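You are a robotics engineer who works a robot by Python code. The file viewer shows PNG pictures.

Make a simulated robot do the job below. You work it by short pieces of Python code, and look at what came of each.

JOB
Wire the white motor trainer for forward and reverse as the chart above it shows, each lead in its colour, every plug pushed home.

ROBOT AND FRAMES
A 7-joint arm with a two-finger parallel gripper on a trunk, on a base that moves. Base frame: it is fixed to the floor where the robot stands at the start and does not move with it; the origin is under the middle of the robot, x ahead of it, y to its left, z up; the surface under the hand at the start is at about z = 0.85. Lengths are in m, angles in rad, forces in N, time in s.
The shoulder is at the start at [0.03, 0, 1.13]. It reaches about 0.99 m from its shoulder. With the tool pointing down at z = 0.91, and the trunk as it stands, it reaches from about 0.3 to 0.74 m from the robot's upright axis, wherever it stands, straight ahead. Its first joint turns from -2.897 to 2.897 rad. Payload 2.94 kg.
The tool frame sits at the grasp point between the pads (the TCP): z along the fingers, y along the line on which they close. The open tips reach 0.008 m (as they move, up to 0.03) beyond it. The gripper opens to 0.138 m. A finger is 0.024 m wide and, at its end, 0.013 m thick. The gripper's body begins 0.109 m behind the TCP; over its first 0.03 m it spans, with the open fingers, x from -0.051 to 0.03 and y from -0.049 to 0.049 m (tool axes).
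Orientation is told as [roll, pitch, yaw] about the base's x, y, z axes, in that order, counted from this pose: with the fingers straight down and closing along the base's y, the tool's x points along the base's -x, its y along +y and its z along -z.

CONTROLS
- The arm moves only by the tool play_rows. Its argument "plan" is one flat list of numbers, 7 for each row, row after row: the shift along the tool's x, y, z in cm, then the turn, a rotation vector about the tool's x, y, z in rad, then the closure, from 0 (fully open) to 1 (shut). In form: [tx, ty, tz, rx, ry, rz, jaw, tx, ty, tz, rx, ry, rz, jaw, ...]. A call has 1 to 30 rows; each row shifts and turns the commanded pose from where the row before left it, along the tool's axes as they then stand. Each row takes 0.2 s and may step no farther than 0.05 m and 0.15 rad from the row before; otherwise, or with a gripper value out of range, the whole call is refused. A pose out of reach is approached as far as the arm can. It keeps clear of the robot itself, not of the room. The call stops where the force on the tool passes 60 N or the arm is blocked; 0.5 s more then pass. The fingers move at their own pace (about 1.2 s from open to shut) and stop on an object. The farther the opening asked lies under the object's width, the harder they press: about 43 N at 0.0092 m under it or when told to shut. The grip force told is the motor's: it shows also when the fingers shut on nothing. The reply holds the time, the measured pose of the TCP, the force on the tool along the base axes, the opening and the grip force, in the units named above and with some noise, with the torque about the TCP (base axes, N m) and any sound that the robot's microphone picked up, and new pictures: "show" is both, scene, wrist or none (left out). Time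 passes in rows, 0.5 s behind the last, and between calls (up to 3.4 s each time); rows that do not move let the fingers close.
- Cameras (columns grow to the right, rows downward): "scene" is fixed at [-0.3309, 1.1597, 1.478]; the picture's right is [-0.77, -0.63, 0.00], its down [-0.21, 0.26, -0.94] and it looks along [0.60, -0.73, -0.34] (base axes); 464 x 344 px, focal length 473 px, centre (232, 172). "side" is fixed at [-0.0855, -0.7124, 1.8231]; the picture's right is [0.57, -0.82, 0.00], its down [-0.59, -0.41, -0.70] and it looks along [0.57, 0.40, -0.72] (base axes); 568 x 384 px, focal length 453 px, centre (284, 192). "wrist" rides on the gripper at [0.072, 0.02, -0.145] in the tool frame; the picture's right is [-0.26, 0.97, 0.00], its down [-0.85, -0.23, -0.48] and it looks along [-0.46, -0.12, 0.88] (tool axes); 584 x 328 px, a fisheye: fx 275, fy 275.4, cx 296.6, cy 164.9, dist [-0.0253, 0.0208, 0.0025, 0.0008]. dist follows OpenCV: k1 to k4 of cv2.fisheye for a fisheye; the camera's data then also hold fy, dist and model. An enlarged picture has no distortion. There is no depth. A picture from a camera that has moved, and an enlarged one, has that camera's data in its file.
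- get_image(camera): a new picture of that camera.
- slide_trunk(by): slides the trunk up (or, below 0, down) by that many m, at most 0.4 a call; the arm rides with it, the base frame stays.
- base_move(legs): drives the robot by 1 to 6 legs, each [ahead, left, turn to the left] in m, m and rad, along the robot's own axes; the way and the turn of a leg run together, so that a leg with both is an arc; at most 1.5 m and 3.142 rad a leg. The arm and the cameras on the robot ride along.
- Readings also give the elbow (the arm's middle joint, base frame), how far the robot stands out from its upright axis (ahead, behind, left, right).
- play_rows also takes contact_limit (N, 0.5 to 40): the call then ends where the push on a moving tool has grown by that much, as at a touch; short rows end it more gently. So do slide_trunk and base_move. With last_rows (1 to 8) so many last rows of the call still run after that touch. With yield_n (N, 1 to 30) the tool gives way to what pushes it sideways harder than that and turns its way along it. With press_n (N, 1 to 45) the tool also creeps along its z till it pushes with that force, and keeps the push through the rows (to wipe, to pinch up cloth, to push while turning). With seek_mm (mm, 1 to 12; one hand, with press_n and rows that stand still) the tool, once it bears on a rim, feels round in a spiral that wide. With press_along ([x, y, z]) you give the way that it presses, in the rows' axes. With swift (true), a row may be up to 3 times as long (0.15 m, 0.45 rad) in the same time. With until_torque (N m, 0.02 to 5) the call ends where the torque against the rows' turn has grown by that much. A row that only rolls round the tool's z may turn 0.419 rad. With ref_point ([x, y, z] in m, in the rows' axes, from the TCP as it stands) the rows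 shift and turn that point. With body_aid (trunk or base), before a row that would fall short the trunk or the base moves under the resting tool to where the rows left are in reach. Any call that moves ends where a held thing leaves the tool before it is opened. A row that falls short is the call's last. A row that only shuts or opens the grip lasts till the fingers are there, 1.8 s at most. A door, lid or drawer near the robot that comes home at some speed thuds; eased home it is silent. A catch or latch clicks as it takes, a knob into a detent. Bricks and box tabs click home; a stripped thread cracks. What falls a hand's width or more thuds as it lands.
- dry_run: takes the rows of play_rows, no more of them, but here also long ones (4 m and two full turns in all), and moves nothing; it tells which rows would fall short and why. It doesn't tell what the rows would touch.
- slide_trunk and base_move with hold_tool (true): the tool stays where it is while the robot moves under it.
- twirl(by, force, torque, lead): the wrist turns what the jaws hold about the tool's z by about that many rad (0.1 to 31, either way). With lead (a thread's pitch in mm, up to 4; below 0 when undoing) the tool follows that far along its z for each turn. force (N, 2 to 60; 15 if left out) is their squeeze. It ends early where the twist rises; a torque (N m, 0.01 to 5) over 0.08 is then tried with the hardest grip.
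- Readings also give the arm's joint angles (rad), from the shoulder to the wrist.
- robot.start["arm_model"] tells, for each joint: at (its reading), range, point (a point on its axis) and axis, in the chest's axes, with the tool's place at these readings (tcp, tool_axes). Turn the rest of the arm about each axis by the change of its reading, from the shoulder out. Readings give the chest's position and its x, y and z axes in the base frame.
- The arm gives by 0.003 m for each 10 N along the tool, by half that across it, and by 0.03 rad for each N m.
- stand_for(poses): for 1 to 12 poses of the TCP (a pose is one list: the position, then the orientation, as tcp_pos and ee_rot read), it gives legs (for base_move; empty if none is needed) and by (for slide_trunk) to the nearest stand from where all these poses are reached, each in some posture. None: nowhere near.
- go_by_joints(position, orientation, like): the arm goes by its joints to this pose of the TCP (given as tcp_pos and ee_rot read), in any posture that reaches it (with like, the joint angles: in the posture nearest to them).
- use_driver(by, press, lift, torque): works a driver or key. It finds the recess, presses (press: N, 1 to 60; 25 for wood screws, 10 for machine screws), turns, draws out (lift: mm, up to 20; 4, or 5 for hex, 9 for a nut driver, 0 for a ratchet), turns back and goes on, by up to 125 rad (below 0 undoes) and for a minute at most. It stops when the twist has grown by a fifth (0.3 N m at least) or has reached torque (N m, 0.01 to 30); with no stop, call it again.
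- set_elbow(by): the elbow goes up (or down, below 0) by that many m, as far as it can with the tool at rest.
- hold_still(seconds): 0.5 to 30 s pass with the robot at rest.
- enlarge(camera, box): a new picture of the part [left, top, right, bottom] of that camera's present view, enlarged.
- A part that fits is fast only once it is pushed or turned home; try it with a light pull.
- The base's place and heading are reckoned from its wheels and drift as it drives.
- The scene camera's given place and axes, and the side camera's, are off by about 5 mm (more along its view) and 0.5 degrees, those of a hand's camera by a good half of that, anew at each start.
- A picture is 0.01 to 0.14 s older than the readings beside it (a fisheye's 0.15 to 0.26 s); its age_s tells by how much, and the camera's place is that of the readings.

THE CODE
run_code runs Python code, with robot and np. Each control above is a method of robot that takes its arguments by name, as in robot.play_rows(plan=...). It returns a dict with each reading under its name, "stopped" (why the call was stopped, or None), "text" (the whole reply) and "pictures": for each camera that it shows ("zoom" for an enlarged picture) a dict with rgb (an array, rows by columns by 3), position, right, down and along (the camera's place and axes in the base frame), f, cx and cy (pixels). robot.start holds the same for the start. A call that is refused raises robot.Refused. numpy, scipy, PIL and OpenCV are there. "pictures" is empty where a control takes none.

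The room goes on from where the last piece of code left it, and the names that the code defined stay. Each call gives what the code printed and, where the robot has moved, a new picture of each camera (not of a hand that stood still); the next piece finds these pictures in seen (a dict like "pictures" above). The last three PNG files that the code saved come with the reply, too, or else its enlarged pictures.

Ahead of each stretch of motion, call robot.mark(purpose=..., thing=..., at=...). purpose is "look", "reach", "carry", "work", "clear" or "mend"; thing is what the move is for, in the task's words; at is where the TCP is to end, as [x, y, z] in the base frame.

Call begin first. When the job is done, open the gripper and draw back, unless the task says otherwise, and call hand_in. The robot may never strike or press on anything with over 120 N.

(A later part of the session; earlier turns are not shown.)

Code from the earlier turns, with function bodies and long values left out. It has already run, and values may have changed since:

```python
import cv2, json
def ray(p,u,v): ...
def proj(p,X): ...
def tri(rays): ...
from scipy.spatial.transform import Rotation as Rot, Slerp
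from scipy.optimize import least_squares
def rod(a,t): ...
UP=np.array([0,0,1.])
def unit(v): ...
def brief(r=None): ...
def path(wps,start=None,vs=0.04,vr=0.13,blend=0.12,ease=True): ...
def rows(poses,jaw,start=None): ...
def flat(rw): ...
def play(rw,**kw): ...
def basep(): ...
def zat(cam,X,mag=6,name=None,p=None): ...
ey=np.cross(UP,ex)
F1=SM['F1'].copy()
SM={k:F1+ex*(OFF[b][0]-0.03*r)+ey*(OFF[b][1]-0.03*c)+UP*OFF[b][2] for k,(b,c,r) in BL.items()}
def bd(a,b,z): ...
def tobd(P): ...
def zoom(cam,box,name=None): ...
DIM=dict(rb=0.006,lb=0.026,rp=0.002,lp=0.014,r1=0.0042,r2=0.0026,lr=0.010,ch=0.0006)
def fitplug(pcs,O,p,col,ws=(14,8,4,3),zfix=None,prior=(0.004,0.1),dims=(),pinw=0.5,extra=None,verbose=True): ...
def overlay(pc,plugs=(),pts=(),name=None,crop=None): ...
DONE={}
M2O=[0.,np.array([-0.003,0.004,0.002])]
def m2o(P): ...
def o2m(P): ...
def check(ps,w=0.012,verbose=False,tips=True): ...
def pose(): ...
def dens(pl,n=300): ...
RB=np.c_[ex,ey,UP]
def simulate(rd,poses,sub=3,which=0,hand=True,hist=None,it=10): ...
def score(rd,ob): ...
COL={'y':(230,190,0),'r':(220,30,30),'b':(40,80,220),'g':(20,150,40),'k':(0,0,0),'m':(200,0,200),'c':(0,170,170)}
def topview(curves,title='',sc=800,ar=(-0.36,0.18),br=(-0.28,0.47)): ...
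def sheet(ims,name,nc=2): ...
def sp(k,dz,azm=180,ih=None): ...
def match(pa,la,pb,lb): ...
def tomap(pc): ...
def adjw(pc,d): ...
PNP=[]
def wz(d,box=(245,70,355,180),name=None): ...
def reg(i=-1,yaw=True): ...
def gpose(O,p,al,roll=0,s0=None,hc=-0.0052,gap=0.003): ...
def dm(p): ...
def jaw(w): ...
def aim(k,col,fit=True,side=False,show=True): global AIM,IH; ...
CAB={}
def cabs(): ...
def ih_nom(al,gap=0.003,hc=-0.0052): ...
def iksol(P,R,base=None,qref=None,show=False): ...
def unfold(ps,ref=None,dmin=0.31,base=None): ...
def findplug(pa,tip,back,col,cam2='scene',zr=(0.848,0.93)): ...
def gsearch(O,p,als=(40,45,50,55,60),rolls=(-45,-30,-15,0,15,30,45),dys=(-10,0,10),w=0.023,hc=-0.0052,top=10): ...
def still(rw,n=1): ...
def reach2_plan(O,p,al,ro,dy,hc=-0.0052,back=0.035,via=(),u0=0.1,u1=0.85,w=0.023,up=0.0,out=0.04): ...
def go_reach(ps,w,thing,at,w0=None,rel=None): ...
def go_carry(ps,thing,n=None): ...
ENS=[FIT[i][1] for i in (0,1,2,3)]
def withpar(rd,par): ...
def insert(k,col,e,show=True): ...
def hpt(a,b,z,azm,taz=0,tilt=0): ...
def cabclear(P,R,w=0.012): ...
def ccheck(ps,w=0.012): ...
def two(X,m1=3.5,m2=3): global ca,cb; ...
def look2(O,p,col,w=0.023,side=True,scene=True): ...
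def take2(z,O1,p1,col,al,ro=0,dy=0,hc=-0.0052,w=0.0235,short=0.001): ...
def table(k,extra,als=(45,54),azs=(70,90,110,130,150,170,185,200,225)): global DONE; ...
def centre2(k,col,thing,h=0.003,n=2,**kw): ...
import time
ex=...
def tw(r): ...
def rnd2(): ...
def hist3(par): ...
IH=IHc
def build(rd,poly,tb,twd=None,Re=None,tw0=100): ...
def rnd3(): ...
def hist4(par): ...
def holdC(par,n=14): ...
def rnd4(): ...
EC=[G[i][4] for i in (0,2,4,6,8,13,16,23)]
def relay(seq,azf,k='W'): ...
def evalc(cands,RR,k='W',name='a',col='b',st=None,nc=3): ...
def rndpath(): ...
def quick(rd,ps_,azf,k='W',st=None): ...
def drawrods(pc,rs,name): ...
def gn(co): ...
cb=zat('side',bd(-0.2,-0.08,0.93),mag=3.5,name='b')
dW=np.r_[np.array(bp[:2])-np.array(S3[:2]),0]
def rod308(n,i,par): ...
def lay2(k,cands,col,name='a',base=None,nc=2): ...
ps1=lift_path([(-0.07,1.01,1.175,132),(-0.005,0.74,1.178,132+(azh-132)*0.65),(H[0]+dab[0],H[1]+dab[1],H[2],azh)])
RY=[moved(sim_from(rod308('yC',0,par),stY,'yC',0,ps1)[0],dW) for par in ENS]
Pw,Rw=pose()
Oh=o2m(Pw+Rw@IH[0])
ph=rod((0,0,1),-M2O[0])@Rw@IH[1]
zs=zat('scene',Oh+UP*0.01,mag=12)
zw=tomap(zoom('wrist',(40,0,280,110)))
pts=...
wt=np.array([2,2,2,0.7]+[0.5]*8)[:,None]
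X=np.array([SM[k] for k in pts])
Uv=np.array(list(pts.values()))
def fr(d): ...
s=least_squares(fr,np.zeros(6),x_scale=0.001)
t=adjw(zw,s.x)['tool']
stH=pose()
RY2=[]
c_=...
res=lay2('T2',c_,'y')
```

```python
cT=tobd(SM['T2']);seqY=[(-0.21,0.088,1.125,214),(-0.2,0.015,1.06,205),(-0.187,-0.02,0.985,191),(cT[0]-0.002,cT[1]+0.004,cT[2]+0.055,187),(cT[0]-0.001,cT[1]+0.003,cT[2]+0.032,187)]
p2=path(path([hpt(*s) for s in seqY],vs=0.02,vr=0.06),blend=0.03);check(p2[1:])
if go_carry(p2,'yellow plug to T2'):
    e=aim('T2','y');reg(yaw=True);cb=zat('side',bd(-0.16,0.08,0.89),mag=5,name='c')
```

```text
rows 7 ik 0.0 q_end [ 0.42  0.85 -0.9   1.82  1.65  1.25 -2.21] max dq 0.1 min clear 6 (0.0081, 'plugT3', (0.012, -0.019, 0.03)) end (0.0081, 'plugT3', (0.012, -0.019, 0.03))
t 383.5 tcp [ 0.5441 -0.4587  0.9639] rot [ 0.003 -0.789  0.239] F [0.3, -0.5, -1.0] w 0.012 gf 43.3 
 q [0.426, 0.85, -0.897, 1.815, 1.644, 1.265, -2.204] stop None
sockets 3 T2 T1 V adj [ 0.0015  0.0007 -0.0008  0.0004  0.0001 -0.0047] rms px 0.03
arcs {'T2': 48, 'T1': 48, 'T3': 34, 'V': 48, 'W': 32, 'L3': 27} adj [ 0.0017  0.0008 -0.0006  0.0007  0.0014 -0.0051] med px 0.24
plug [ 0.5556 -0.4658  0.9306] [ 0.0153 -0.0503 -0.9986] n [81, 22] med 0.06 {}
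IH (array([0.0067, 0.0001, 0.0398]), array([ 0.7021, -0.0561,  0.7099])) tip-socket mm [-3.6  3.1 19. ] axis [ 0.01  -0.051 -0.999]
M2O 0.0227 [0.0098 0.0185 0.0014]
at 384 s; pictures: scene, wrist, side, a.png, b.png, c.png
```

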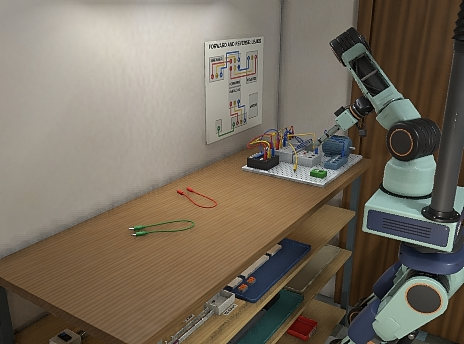

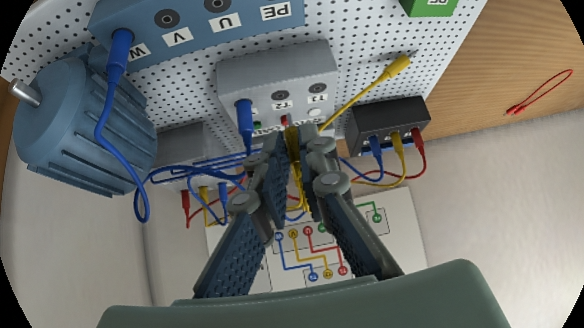

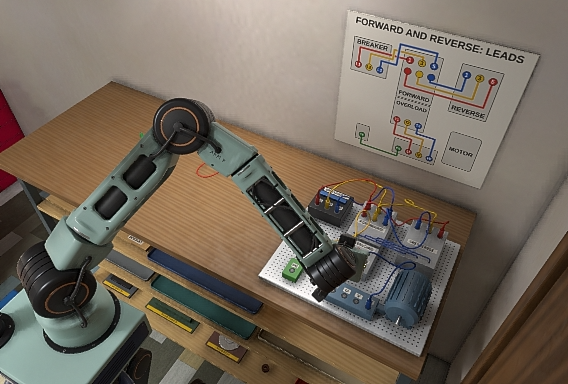

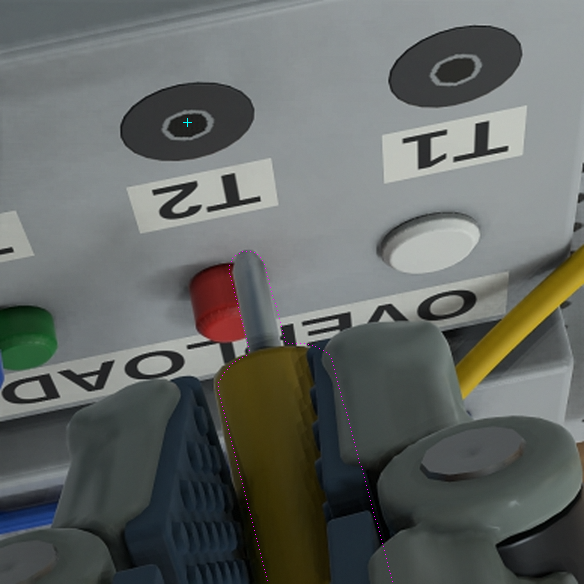

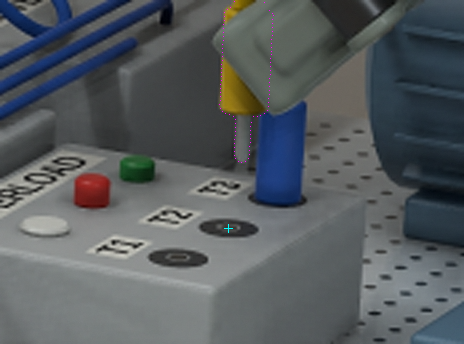

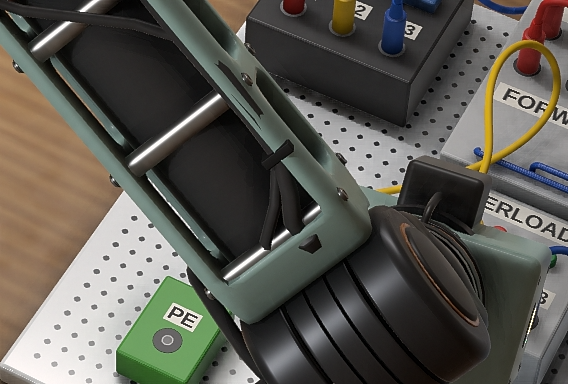

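```python
IH=(np.array([0.0064,-0.0002,0.0396]),unit(np.array([0.7067,-0.004,0.7075])))
e=aim('T2','y',fit=False)
d=PNP[-1][1];zz=wz(d,(270,100,310,140));overlay(zz,[(AIM[1],AIM[2])],name='c')
```

```text
sockets 3 T2 T1 V adj [ 0.002  -0.0001 -0.      0.0005  0.0001 -0.0008] rms px 0.05
arcs {'T2': 48, 'T1': 48, 'T3': 34, 'V': 48, 'W': 32, 'L3': 30, 'L2': 26} adj [ 0.002  -0.0003 -0.0001  0.001   0.0002 -0.0003] med px 0.24
IH (array([ 0.0064, -0.0002,  0.0396]), array([ 0.7067, -0.004 ,  0.7075])) tip-socket mm [-3.6  3.4 19.2] axis [ 0. -0. -1.]
at 384 s; pictures: a.png, b.png, c.png
```

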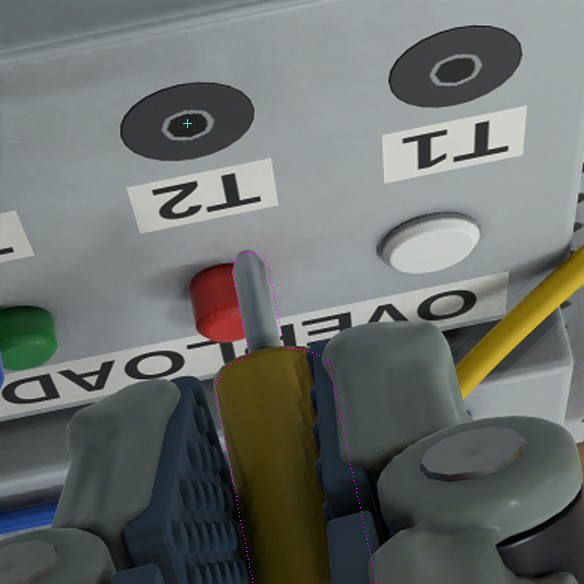

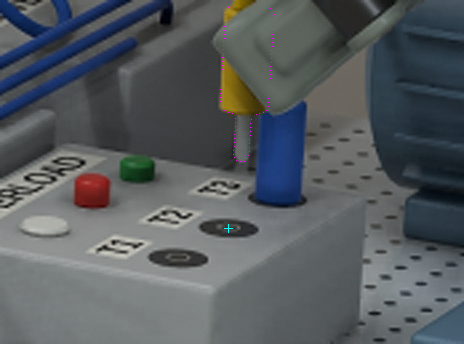

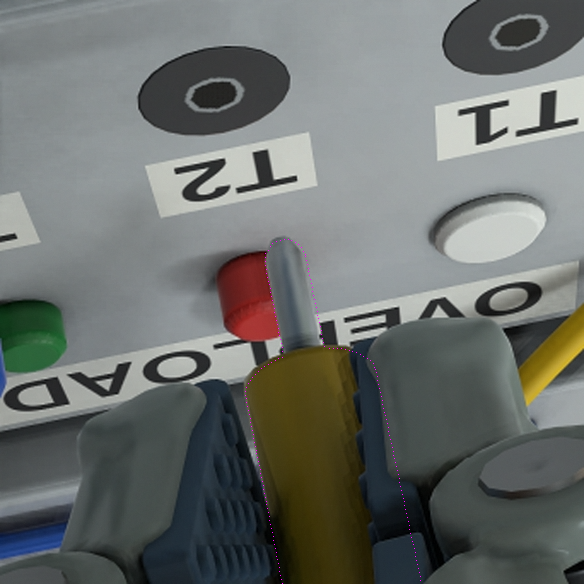

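```python
IH=(np.array([0.0065,-0.0004,0.0395]),unit(np.array([0.7067,-0.004,0.7075])))
e=aim('T2','y',fit=False,show=False);e=centre2('T2','y','yellow plug into T2',h=0.003,n=2)
```

```text
sockets 3 T2 T1 V adj [ 0.002  -0.0001 -0.      0.0004  0.0001 -0.0008] rms px 0.05
arcs {'T2': 48, 'T1': 48, 'T3': 34, 'V': 48, 'W': 32, 'L3': 30, 'L2': 26} adj [ 0.002  -0.0003 -0.0001  0.001   0.0002 -0.0003] med px 0.24
IH (array([ 0.0065, -0.0004,  0.0395]), array([ 0.7067, -0.004 ,  0.7075])) tip-socket mm [-3.7  3.2 19.2] axis [ 0. -0. -1.]
t 385.0 tcp [ 0.5471 -0.4598  0.9479] rot [-0.004 -0.788  0.239] F [1.2, -0.8, -0.3] w 0.012 gf 43.2 
 q [0.44, 0.883, -0.869, 1.808, 1.682, 1.248, -2.231] stop None
sockets 4 T2 T1 U V adj [ 0.0011  0.0008 -0.0013 -0.0007 -0.0006 -0.0001] rms px 0.04
IH (array([ 0.0065, -0.0004,  0.0395]), array([ 0.7067, -0.004 ,  0.7075])) tip-socket mm [0.7 0.4 1.8] axis [ 0.006 -0.005 -1.   ]
at 385 s; pictures: scene, wrist, side, a.png, b.png
```

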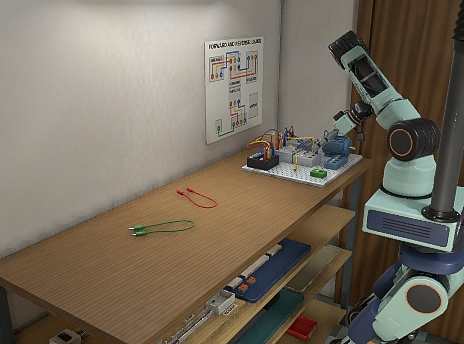

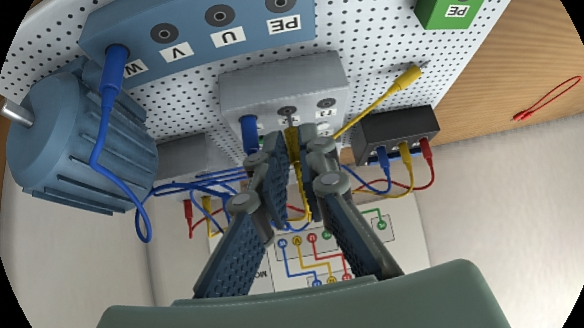

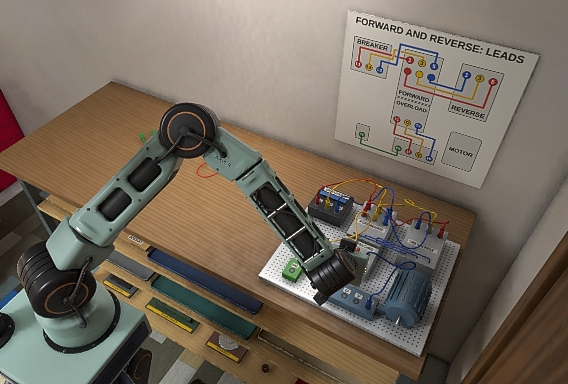

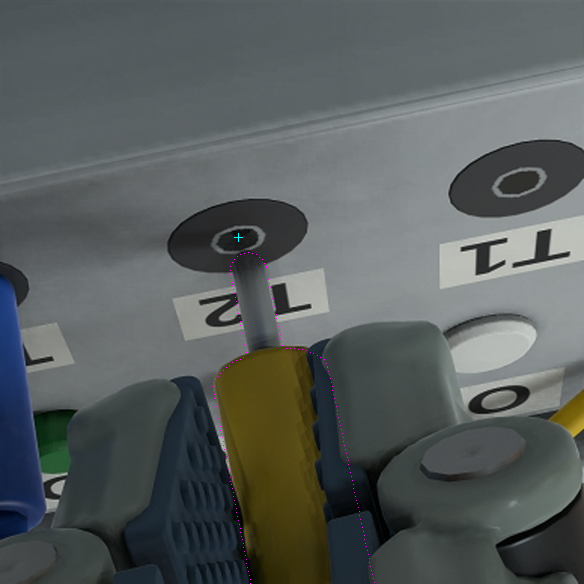

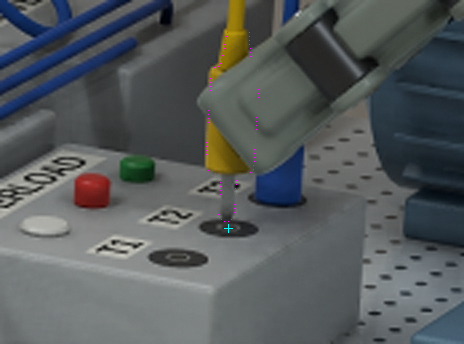

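```python
ok=insert('T2','y',e)
cb=zat('side',bd(-0.16,0.08,0.89),mag=5,name='c');ca=zat('scene',bd(-0.14,0.04,0.90),mag=7,name='b')
```

```text
t 386.4 tcp [ 0.5478 -0.4607  0.9414] rot [-0.002 -0.793  0.238] F [-1.3, 0.8, 3.6] w 0.012 gf 42.6 
 q [0.45, 0.897, -0.857, 1.805, 1.693, 1.25, -2.244] stop None
sockets 4 T2 T1 U V adj [0.0004 0.0005 0.0004 0.0004 0.0009 0.0012] rms px 0.07
IH (array([ 0.0065, -0.0004,  0.0395]), array([ 0.7067, -0.004 ,  0.7075])) tip-socket mm [ 0.4 -0.2 -4.5] axis [ 0.007 -0.004 -1.   ]
t 388.3 tcp [ 0.5482 -0.4611  0.9306] rot [-0.009 -0.796  0.245] F [-2.7, 1.4, 15.0] w 0.012 gf 42.2 
 q [0.461, 0.916, -0.841, 1.805, 1.716, 1.246, -2.271] stop None
['heard: snap']
pull 0.011 [-1.28, -2.26, -4.41] []
sockets 4 T1 PM U V adj [-0.0002  0.0011 -0.0007  0.0024 -0.0018 -0.0001] rms px 0.04
IH (array([ 0.0065, -0.0004,  0.0395]), array([ 0.7067, -0.004 ,  0.7075])) tip-socket mm [  0.4  -0.1 -13.5] axis [-0.007 -0.01  -1.   ]
HOME
at 389 s; pictures: scene, wrist, side, a.png, c.png, b.png
```

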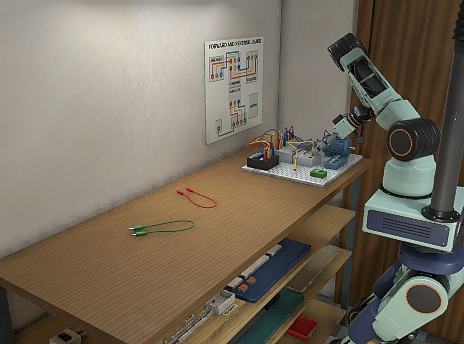

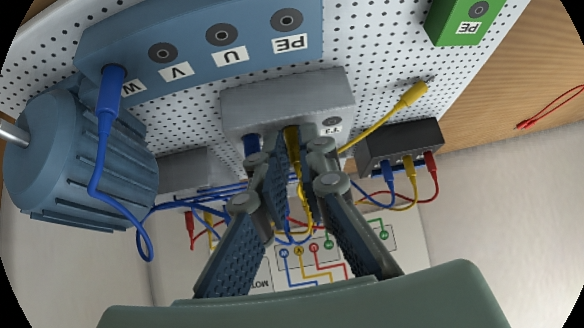

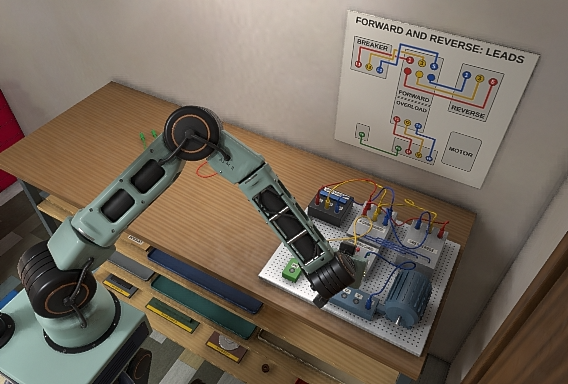

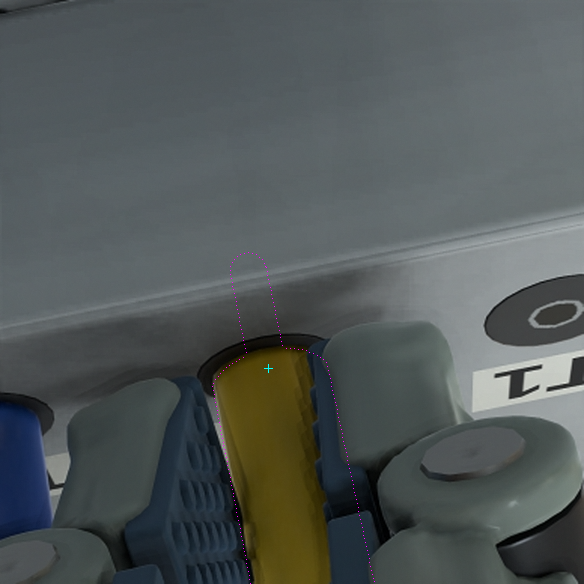

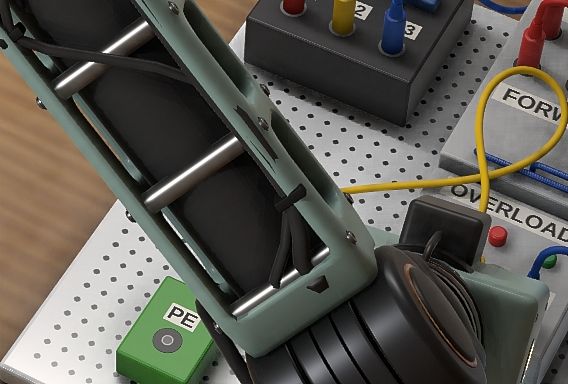

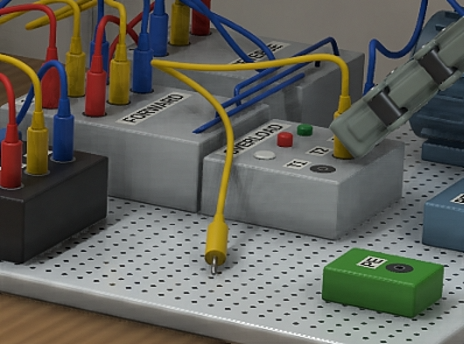

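```python
D0=dict(DONE);d=PNP[-1][1];zw=wz(d,(330,50,450,170),name='c')
Of,pf=findplug(ca,(214,276),(220,208),'y',cam2='wrist') if False else (None,None)
```

```text
at 389 s; pictures: c.png
```

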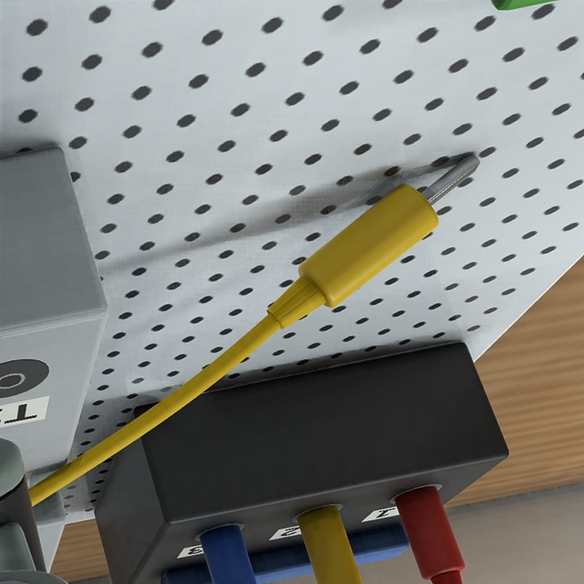

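```python
T_=tri([ray(zw,477,158),ray(ca,214,276)]);B_=tri([ray(zw,275,318),ray(ca,220,208)]);print(T_,B_)
pf=unit(T_[0]-B_[0]);Of,pf=fitplug([zw,ca],T_[0]-pf*DIM['lp'],pf,'y',ws=(8,5,3,2));print(tobd(Of),np.degrees(np.arctan2(pf@ey,pf@ex)),np.degrees(np.arcsin(pf[2])))
overlay(zw,[(Of,pf)],name='a');overlay(zat('scene',Of+UP*0.01,mag=14),[(Of,pf)],name='b')
la=[(345,92),(343,68),(330,58),(300,61),(270,68),(230,68),(200,66),(170,64),(153,62),(175,72),(200,89),(220,108),(229,135),(227,170),(221,205)]
lb=np.array([(484,262),(484,215),(484,180),(479,130),(490,90),(520,70),(550,78),(565,110),(555,140),(530,160),(480,179),(420,185),(345,190)],float)
print(match(ca,la[3:13],cb,lb).round(3))
out=gsearch(Of,pf,top=8)
```

```text
(array([ 0.5603, -0.3312,  0.8623]), [0.00028368650024360176, 0.00028368650024353915]) (array([ 0.5823, -0.3728,  0.8836]), [0.0025553425611081963, 0.0025553425611080424])
plug [ 0.5665 -0.3423  0.8677] [-0.4554  0.8127 -0.3636] n [181, 41] med 0.36 {}
[-0.1591  0.0958  0.8677] 113.80659180781656 -21.31964893438097
[[-0.151 -0.02   0.953]
 [-0.135 -0.013  0.948]
 [-0.115 -0.004  0.947]
 [-0.097 -0.     0.946]
 [-0.077 -0.003  0.943]
 [-0.065 -0.006  0.941]
 [-0.066 -0.031  0.93 ]
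 [-0.081 -0.035  0.921]
 [-0.099 -0.026  0.914]
 [-0.114 -0.008  0.905]]
(0.012, 45, 0, 0, (0.0328, 'ovl', (-0.014, -0.03, -0.011)), (0.0082, 'board'), 0.664)
(0.0115, 45, -15, 0, (0.0239, 'ovl', (-0.014, -0.033, -0.029)), (0.0025, 'board'), 0.64)
(0.0115, 45, 15, 0, (0.0305, 'plugG1', (-0.051, 0.05, -0.109)), (0.0025, 'board'), 0.696)
(0.011, 40, 0, 0, (0.0302, 'ovl', (-0.014, -0.031, -0.025)), (0.0077, 'board'), 0.684)
(0.011, 50, 0, 0, (0.035, 'ovl', (-0.014, -0.031, -0.007)), (0.0087, 'board'), 0.644)
(0.0105, 40, -15, 0, (0.0202, 'ovl', (-0.014, -0.033, -0.029)), (0.0019, 'board'), 0.663)
(0.0105, 50, -15, 0, (0.0274, 'ovl', (-0.014, -0.031, -0.025)), (0.003, 'board'), 0.618)
(0.0105, 50, 15, 0, (0.0326, 'plugL3', (-0.012, 0.041, -0.06)), (0.003, 'board'), 0.679)
at 389 s; pictures: a.png, b.png
```

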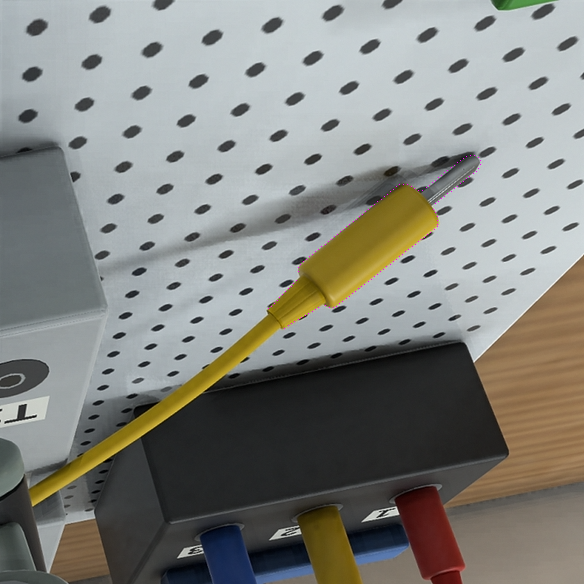

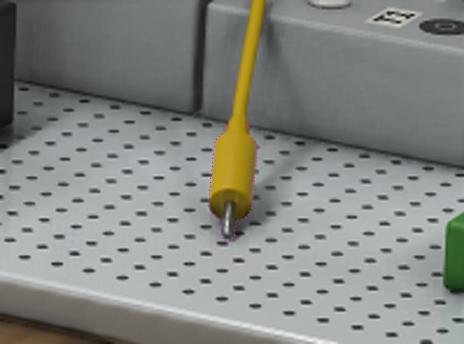

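```python
T2b=tobd(SM['T2'])+[0,0,0.036];tbY=RB.T@pf
polyY=np.array([T2b,(-0.176,-0.029,0.948),(-0.166,-0.026,0.955),(-0.151,-0.02,0.953),(-0.135,-0.013,0.949),(-0.115,-0.004,0.947),(-0.097,0,0.946),(-0.077,-0.002,0.943),(-0.063,-0.014,0.937),(-0.066,-0.031,0.93),(-0.081,-0.035,0.922),(-0.099,-0.026,0.917),(-0.114,-0.008,0.91),(-0.13,0.027,0.897),tobd(Of-pf*0.036)])
print('len',np.linalg.norm(np.diff(polyY,axis=0),axis=1).sum());CAB['y3']=(polyY,'y')
table('V',[],als=(45,50),azs=(50,65,80,90,110,130,150,170,185))
baseY=res[1][1][0].copy();baseY.dt=0.2;print(baseY.x0,[round(tw(r)) for r in res[1][1]],baseY.l[1:-1].sum())
PARS=[dict(r.par) for r in EC[:7:1]]+[dict(ENS[1]),dict(ENS[2])]
def ensemble(base_,poly_,tb_,tws):
    out=[]
    for par,t_ in zip(PARS,tws):
        r=build(withpar(base_,par),poly_,tb_,t_);Re=r.R[-1].copy()
        for k in range(3): r.step(r.x0,r.R[0].copy(),None,end=(np.array(poly_[-1]),Re),it=6)
        out.append(r)
    return out
del CAB['y3'];EY=ensemble(baseY,polyY,tbY,(0,-40,40,-80,0,60,-40,-60,0));print([round(score(r,polyY[1:]),3) for r in EY])
for al in (45,50):
    ps,Pg,Rg=reach2_plan(Of,pf,al,0,0,via=[(-0.215,0.01,0.995),(-0.185,0.055,0.99)],u0=0.15,u1=0.85)
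```

```text
len 0.3074344085732816
V []
   45 50:10plugW/0.58 65:15plugW/0.53 80:18plugW/0.47 90:19plugW/0.44 110:16plugW/0.39 130:10plugW/0.37 150:5plugW/0.39 170:4plugW/0.44 185:4plugW/0.50
   50 50:10plugW/0.59 65:15plugW/0.53 80:18plugW/0.47 90:19plugW/0.43 110:16plugW/0.37 130:10plugW/0.35 150:5plugW/0.38 170:4plugW/0.44 185:4plugW/0.49
[-0.178  -0.03    0.9338] [144, 159, 124, 149] 0.312
[np.float64(0.003), np.float64(0.004), np.float64(0.002), np.float64(0.005), np.float64(0.004), np.float64(0.003), np.float64(0.003), np.float64(0.011), np.float64(0.005)]
rows 17 ik 0.0001 q_end [ 0.32  1.28 -1.06  0.82  1.07  1.83  0.16] max dq 0.17 min clear 0 (0.0151, 'plugT3', (-0.012, -0.024, 0.03)) end (0.0363, 'ovl', (-0.012, -0.024, 0.02))
approach (0.0323, 'ovl', (-0.014, -0.031, -0.007))
rows 16 ik 0.0 q_end [ 0.22  1.23 -1.1   1.    1.06  1.72  0.1 ] max dq 0.18 min clear 0 (0.0159, 'plugT3', (-0.012, -0.024, 0.03)) end (0.0388, 'ovl', (-0.012, -0.024, 0.025))
approach (0.0347, 'ovl', (-0.014, -0.031, -0.007))
at 389 s; pictures: none, as the robot has not moved
```

```python
EY=ensemble(baseY,polyY,tbY,(0,100,40,150,0,60,-40,150,100))
IHs=IH;IH=ih_nom(50,hc=-0.006);stg=gpose(m2o(Of),dm(pf),50,hc=-0.006);qg=iksol(*stg)
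def swing(k,seq,azf,st=None,lift=0.04):
    st=st or pose();w=[(st[0]+UP*lift,st[1])]+[hpt(*s) for s in seq]+[sp(k,0.065,azf),sp(k,0.028,azf)]
    w=path(w,vs=0.02,vr=0.06,blend=0.05,start=st);return path(unfold(w,IH[0]),blend=0.02,start=st)
CN={'A65':([(-0.14,0.08,1.05,105,293,30),(-0.08,0.02,1.10,100),(-0.09,-0.10,1.11,92),(-0.16,-0.19,1.07,80),(-0.25,-0.16,1.02,68)],65),
'B90':([(-0.14,0.08,1.05,105,293,30),(-0.08,0.02,1.10,100),(-0.09,-0.10,1.11,95),(-0.16,-0.19,1.07,92),(-0.25,-0.16,1.02,90)],90),
'C90':([(-0.15,0.08,1.05,105,293,30),(-0.15,0.0,1.13,100),(-0.18,-0.12,1.11,95),(-0.25,-0.13,1.02,90)],90),
'D75':([(-0.14,0.08,1.03,105,293,30),(-0.11,0.0,1.10,100),(-0.13,-0.12,1.10,90),(-0.23,-0.14,1.03,78)],75)}
t0=time.time();cands=[(swing('V',*v,st=stg),v[1],k) for k,v in CN.items()]
print(np.degrees(np.arccos(-(hpt(-0.14,0.08,1.05,105,293,30)[1]@IH[1])[2])),(hpt(-0.14,0.08,1.05,105,293,30)[1]@IH[1])@RB)
res2=evalc(cands,EY,k='V',col='y',st=stg,nc=2);print(time.time()-t0);IH=IHs
```

```text
29.999999999999993 [-0.2057  0.4557 -0.866 ]
A65 23 max b [-0.03, -0.03, -0.03, 0.03, -0.028, -0.03, -0.03, -0.027, -0.027] tw [111, -44, 7, 77, 4, 192, 77, -241, -110]
B90 23 max b [-0.03, -0.03, -0.03, 0.016, -0.028, -0.03, -0.03, -0.027, -0.027] tw [128, -26, 24, 95, 16, 215, 109, -126, -65]
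C90 20 max b [-0.03, -0.03, -0.03, -0.03, -0.028, -0.03, -0.03, -0.027, -0.027] tw [89, 39, 14, -3, 23, 223, 47, -23, 61]
D75 21 max b [-0.03, -0.03, -0.03, -0.03, -0.028, -0.03, -0.03, -0.027, -0.027] tw [76, -3, 1, 159, 12, 184, 52, -124, -15]
79.33577919006348
at 389 s; pictures: a.png
```

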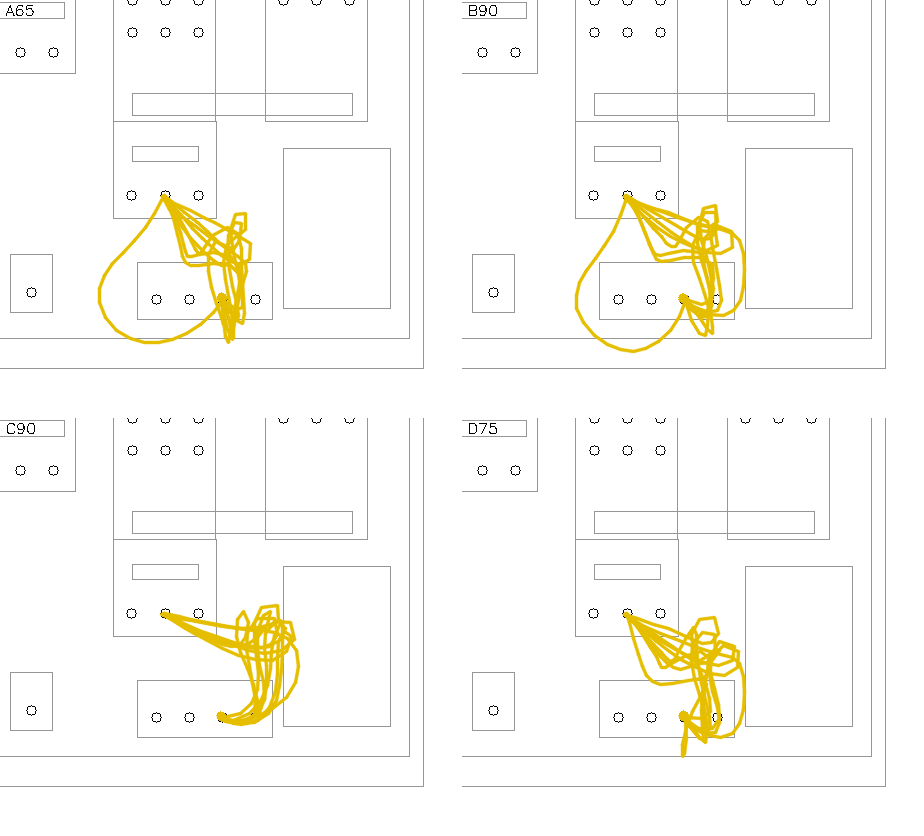

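```python
def selfd(c):
    c=dens(c,70);D=np.linalg.norm(c[:,None]-c,axis=2);i,j=np.indices(D.shape);return D[j-i>10].min()
def sideview(curves,ax=0,sc=1100,r0=(-0.38,0.0),zr=(0.85,1.22)):
    im=np.full((int((zr[1]-zr[0])*sc),int((r0[1]-r0[0])*sc),3),255,np.uint8)
    for c,col,th in curves: cv2.polylines(im,[np.array([(int((r0[1]-x[ax])*sc),int((zr[1]-x[2])*sc)) for x in c])],False,COL[col],th,cv2.LINE_AA)
    return im
IH=ih_nom(50,hc=-0.006)
CN={'C90':([(-0.15,0.08,1.05,105,293,30),(-0.15,0.0,1.13,100),(-0.18,-0.12,1.11,95),(-0.25,-0.13,1.02,90)],90),
'E90':([(-0.16,0.08,1.02,105,293,30),(-0.17,0.0,1.08,100),(-0.21,-0.09,1.07,95),(-0.26,-0.10,1.0,90)],90),
'F90':([(-0.16,0.11,1.06,108,293,30),(-0.165,0.01,1.15,100),(-0.20,-0.10,1.12,95),(-0.255,-0.11,1.02,90)],90)}
ims=[];HH={}
for k_,v in CN.items():
    ps_=swing('V',*v,st=stg);rs=[]
    for i,rd in enumerate(EY):
        r=rd.copy();h=[];simulate(r,[stg]+ps_+[sp('V',0,v[1])]*3,sub=2,it=6,which=1,hist=h);simulate(r,[sp('V',0,v[1])]*6,sub=1,it=6,which=1,hand=False);rs.append((r,h))
    print(k_,len(ps_),'self',[round(float(min(selfd(x) for x in h)),3) for r,h in rs],'maxb',[round(float(r.nodes()[:,1].max()),3) for r,h in rs]);HH[k_]=rs
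    h=rs[2][1];ims+=[topview([(r.nodes(),'y',2) for r,_ in rs]+cabs(),k_,sc=1100,ar=(-0.37,0.0),br=(-0.22,0.16)),sideview([(x,'rgby'[j%4],1) for j,x in enumerate(h[::2])],1,r0=(-0.22,0.16)),sideview([(x,'rgby'[j%4],1) for j,x in enumerate(h[::2])],0)]
ims=[cv2.resize(i,(418,407)) for i in ims];sheet(ims,'a',3);IH=IHs
```

```text
C90 20 self [0.002, 0.003, 0.002, 0.001, 0.002, 0.001, 0.004, 0.005, 0.002] maxb [-0.03, -0.03, -0.03, -0.03, -0.028, -0.03, -0.03, -0.027, -0.027]
E90 18 self [0.002, 0.003, 0.003, 0.002, 0.004, 0.003, 0.002, 0.005, 0.002] maxb [-0.03, -0.03, -0.03, -0.03, -0.028, -0.03, -0.03, -0.027, -0.027]
F90 20 self [0.011, 0.001, 0.002, 0.007, 0.002, 0.006, 0.011, 0.003, 0.002] maxb [-0.03, -0.03, -0.03, -0.03, -0.005, -0.03, -0.03, -0.027, -0.027]
at 389 s; pictures: a.png
```

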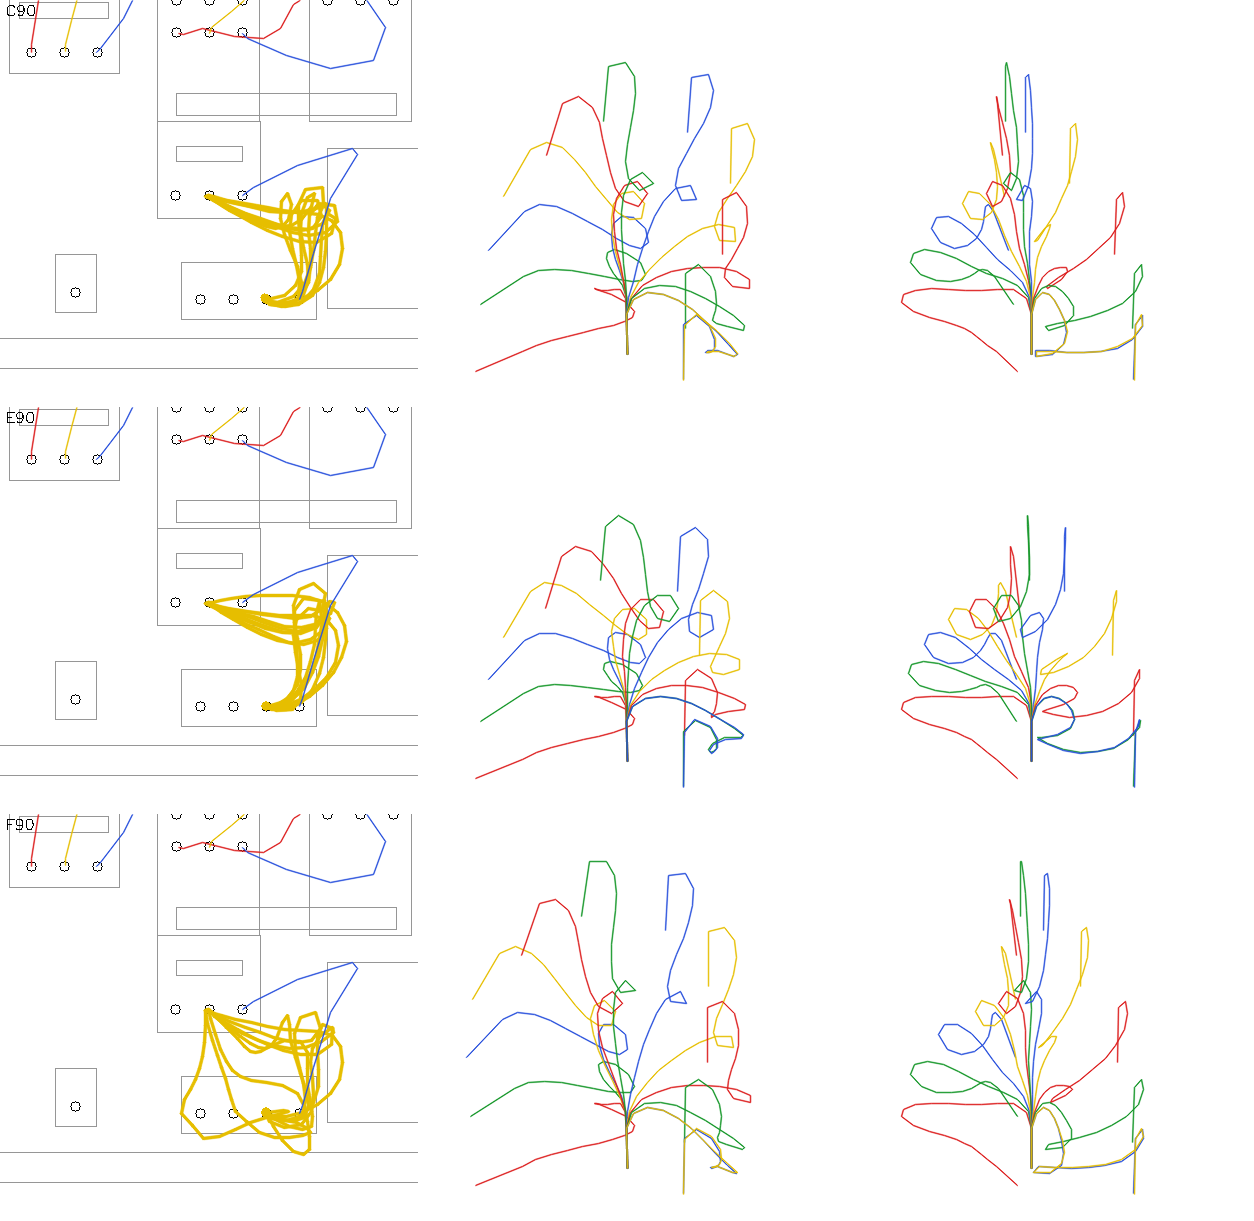

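```python
CAB['y3']=(polyY,'y')
ps,Pg,Rg=reach2_plan(Of,pf,50,0,0,via=[(-0.215,0.01,0.995),(-0.185,0.06,0.995)],u0=0.15,u1=0.85);print([cabclear(P,R,0.023)[:2] for P,R in ps])
r=robot.dry_run(plan=flat(rows(ps,jaw(0.023))));print(r['text'][:100])
if 'every row' in r['text']:
    go_reach(ps,0.023,'free plug of the yellow lead',Pg,w0=0.018,rel='yellow plug in T2')
    z,O1,p1=look2(Of,pf,'y')
```

```text
rows 16 ik 0.0 q_end [ 0.22  1.23 -1.1   1.    1.06  1.72  0.1 ] max dq 0.18 min clear 0 (0.0163, 'plugT3', (-0.012, -0.024, 0.03)) end (0.0388, 'ovl', (-0.012, -0.024, 0.025))
approach (0.0347, 'ovl', (-0.014, -0.031, -0.007))
[(0.003, 'b3'), (0.019, 'b3'), (0.022, 'y3'), (0.021, 'y3'), (0.022, 'y3'), (0.027, 'y3'), (0.035, 'y3'), (0.044, 'y3'), (0.053, 'y3'), (0.059, 'y3'), (0.063, 'y3'), (0.063, 'y3'), (0.059, 'y3'), (0.056, 'y3'), (0.051, 'y3'), (0.036, 'y3'), (0.023, 'y3')]
every row is in reach
t 394.2 tcp [ 0.5912 -0.353   0.9386] rot [ 0.009  0.324 -1.029] F [0.0, -0.5, 0.1] w 0.0236 gf 0.1 
 q [0.218, 1.22, -1.098, 1.004, 1.054, 1.716, 0.096] stop None
sockets 4 PE PM U V adj [ 0.002  -0.0009 -0.0012  0.0007 -0.      0.0003] rms px 0.05
plug [ 0.5661 -0.3424  0.868 ] [-0.453   0.8082 -0.3763] n [169, 52, 34] med 0.43 {}
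moved mm [-0.4 -0.   0.2] az 113.8 el -22.1
at 394 s; pictures: scene, wrist, side, a.png, b.png
```

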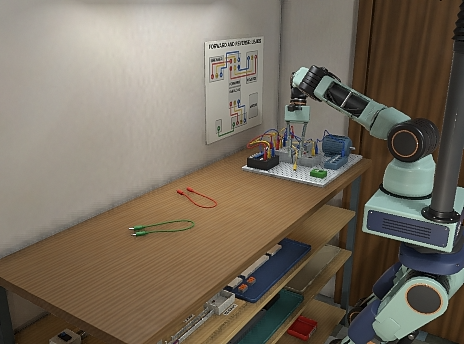

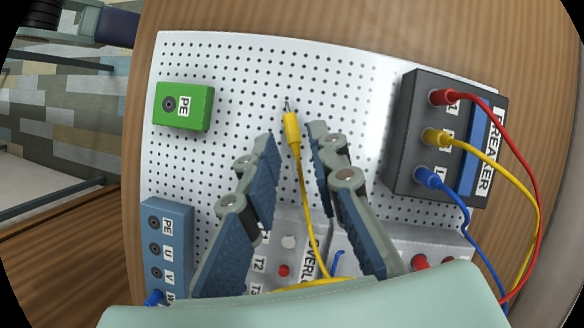

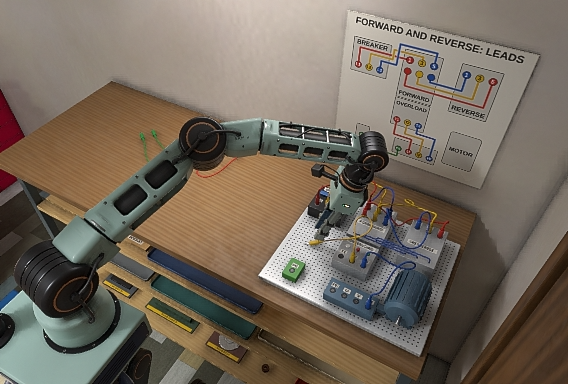

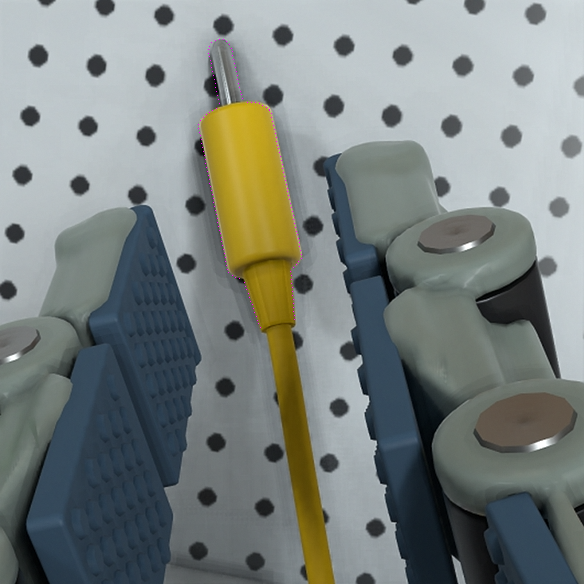

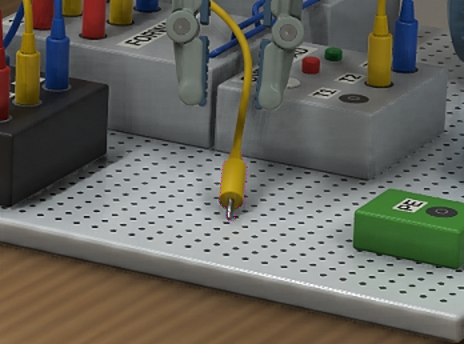

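```python
ok=take2(z,O1,p1,'y',50,hc=-0.006)
```

```text
t 395.2 tcp [ 0.5824 -0.3455  0.9052] rot [ 0.005  0.313 -1.04 ] F [0.1, 0.2, -1.4] w 0.0236 gf 0.1 
 q [0.176, 1.236, -1.079, 1.103, 1.058, 1.63, 0.065] stop None
sockets 4 PE PM U V adj [ 0.0013 -0.0007  0.001   0.0002 -0.     -0.0001] rms px 0.03
plug [ 0.5666 -0.3423  0.8675] [-0.4437  0.8153 -0.372 ] n [151, 23, 34] med 0.32 {}
moved mm [ 0.5  0.  -0.4] az 113.1 el -21.8
remaining mm [ 0.2  0.9 -3.2] in tool [-0.3  0.5  3.3] rot [-0.     0.005 -0.008]
t 396.0 tcp [ 0.5831 -0.3473  0.9009] rot [ 0.005  0.313 -1.04 ] F [-0.2, 0.5, 0.2] w 0.0118 gf 42.8 
 q [0.176, 1.239, -1.075, 1.107, 1.058, 1.625, 0.061] stop None
plug [ 0.5645 -0.3428  0.8664] [-0.4281  0.8215 -0.3768] n [139] med 0.03 {}
IH (array([0.0086, 0.0001, 0.0388]), array([0.7639, 0.025 , 0.6448])) nominal (array([0.0082, 0.    , 0.0386]), array([0.766 , 0.    , 0.6428]))
at 396 s; pictures: scene, wrist, side, b.png, a.png
```

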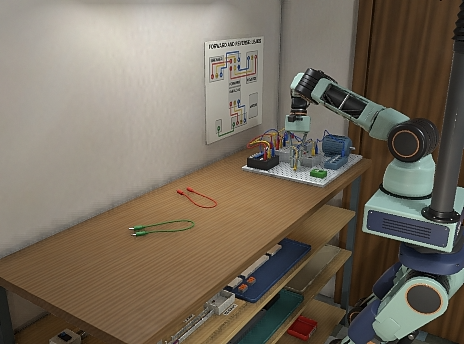

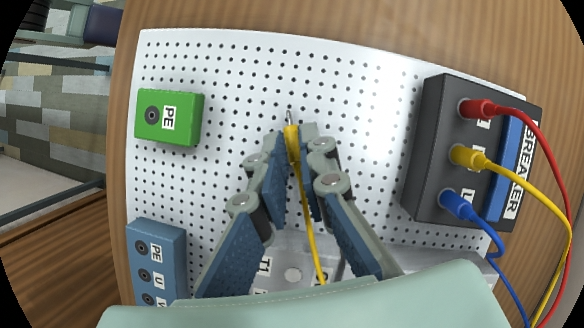

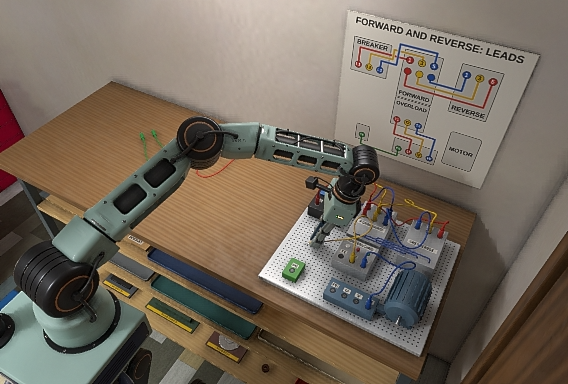

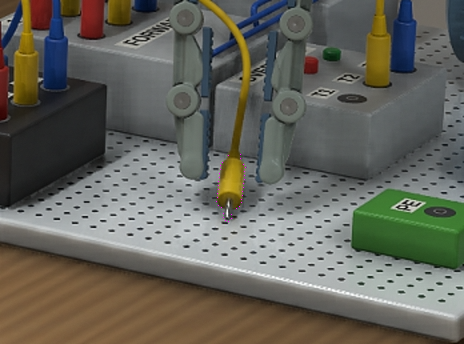

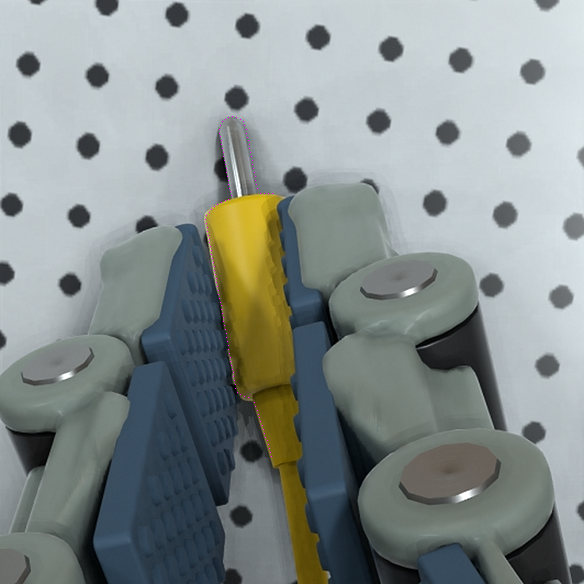

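```python
del CAB['y3'];stYG=pose()
ps=swing('V',[(-0.16,0.085,1.02,105,293,30),(-0.165,0.0,1.085,100),(-0.205,-0.09,1.075,95),(-0.258,-0.10,1.0,90)],90);check(ps[1:]);ccheck(ps)
print([tobd(o2m(P+R@IH[0])).round(2).tolist() for P,R in ps]);rw=rows(ps,1)
if go_carry(ps,'yellow plug to V',n=10):
    play([[0,0,0,0,0,0,1]]);two(bd(-0.16,-0.03,1.0),4.5,3.5)
```

```text
rows 17 ik 0.0001 q_end [-0.39  1.25 -1.33  2.03  1.24  0.35  0.12] max dq 0.12 min clear 16 (0.0218, 'plugW', (-0.012, 0.006, 0.03)) end (0.0218, 'plugW', (-0.012, 0.006, 0.03))
  cables 17 (0.024, 'b3', (-0.012, 0.006, 0.03)) end (0.024, 'b3', (-0.012, 0.006, 0.03))
[[-0.16, 0.1, 0.88], [-0.16, 0.09, 0.92], [-0.16, 0.09, 0.94], [-0.16, 0.09, 0.96], [-0.16, 0.09, 0.98], [-0.16, 0.09, 1.0], [-0.16, 0.08, 1.02], [-0.16, 0.06, 1.04], [-0.16, 0.04, 1.06], [-0.16, 0.02, 1.07], [-0.17, -0.01, 1.08], [-0.19, -0.05, 1.08], [-0.21, -0.08, 1.07], [-0.23, -0.09, 1.04], [-0.25, -0.1, 1.01], [-0.27, -0.09, 0.97], [-0.27, -0.08, 0.94], [-0.27, -0.08, 0.92]]
t 398.5 tcp [ 0.5739 -0.3868  1.1109] rot [-0.061 -0.766 -1.216] F [0.4, -0.1, 0.2] w 0.0118 gf 42.7 
 q [-0.588, 1.19, -1.721, 1.773, 0.962, 0.887, 0.234] stop None
at 399 s; pictures: scene, wrist, side, a.png, b.png
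```

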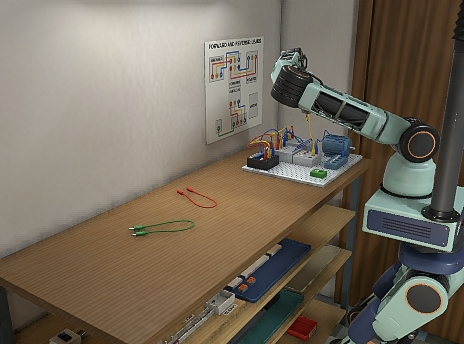

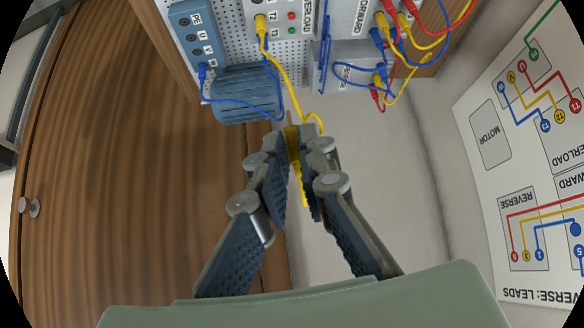

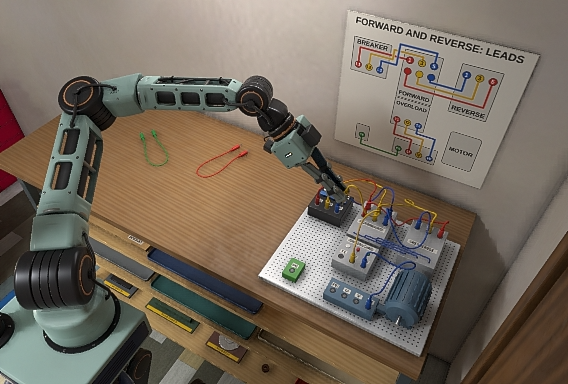

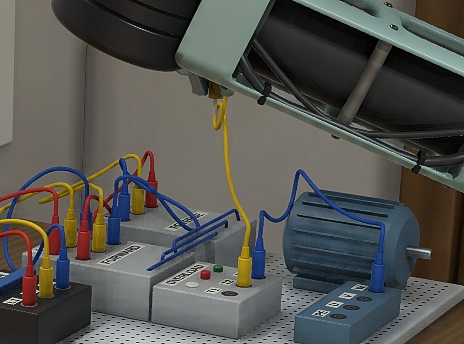

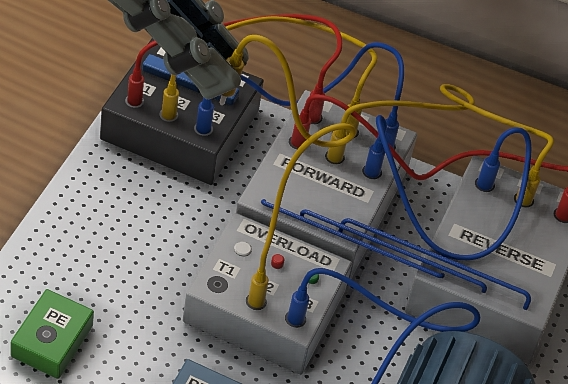

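```python
play(still(rw[10:]));brief()
e=aim('V','y',side=True);cb=zat('side',bd(-0.22,-0.08,0.93),mag=4.5,name='c')
```

```text
t 400.8 tcp [ 0.4837 -0.492   0.9501] rot [-0.036 -0.872 -1.425] F [1.4, 0.6, -0.3] w 0.0118 gf 42.8 
 q [-0.398, 1.302, -1.361, 2.021, 1.306, 0.4, 0.101] stop None
sockets 3 U V PM adj [ 0.002   0.0004 -0.0004 -0.0002 -0.0001 -0.001 ] rms px 0.05
arcs {'U': 48, 'V': 48, 'PM': 48, 'W': 30, 'T3': 26, 'T2': 33, 'G5': 33, 'R1': 31} adj [ 0.0017 -0.0001 -0.0013 -0.0029 -0.001   0.    ] med px 0.25
plug [ 0.4735 -0.526   0.9172] [-0.0115 -0.003  -0.9999] n [151, 20, 8] med 0.19 {}
IH (array([0.0094, 0.0003, 0.0363]), array([0.7661, 0.0118, 0.6426])) tip-socket mm [ 2.6  3.7 15.6] axis [-0.012 -0.002 -1.   ]
at 401 s; pictures: scene, wrist, side, a.png, b.png, c.png
```

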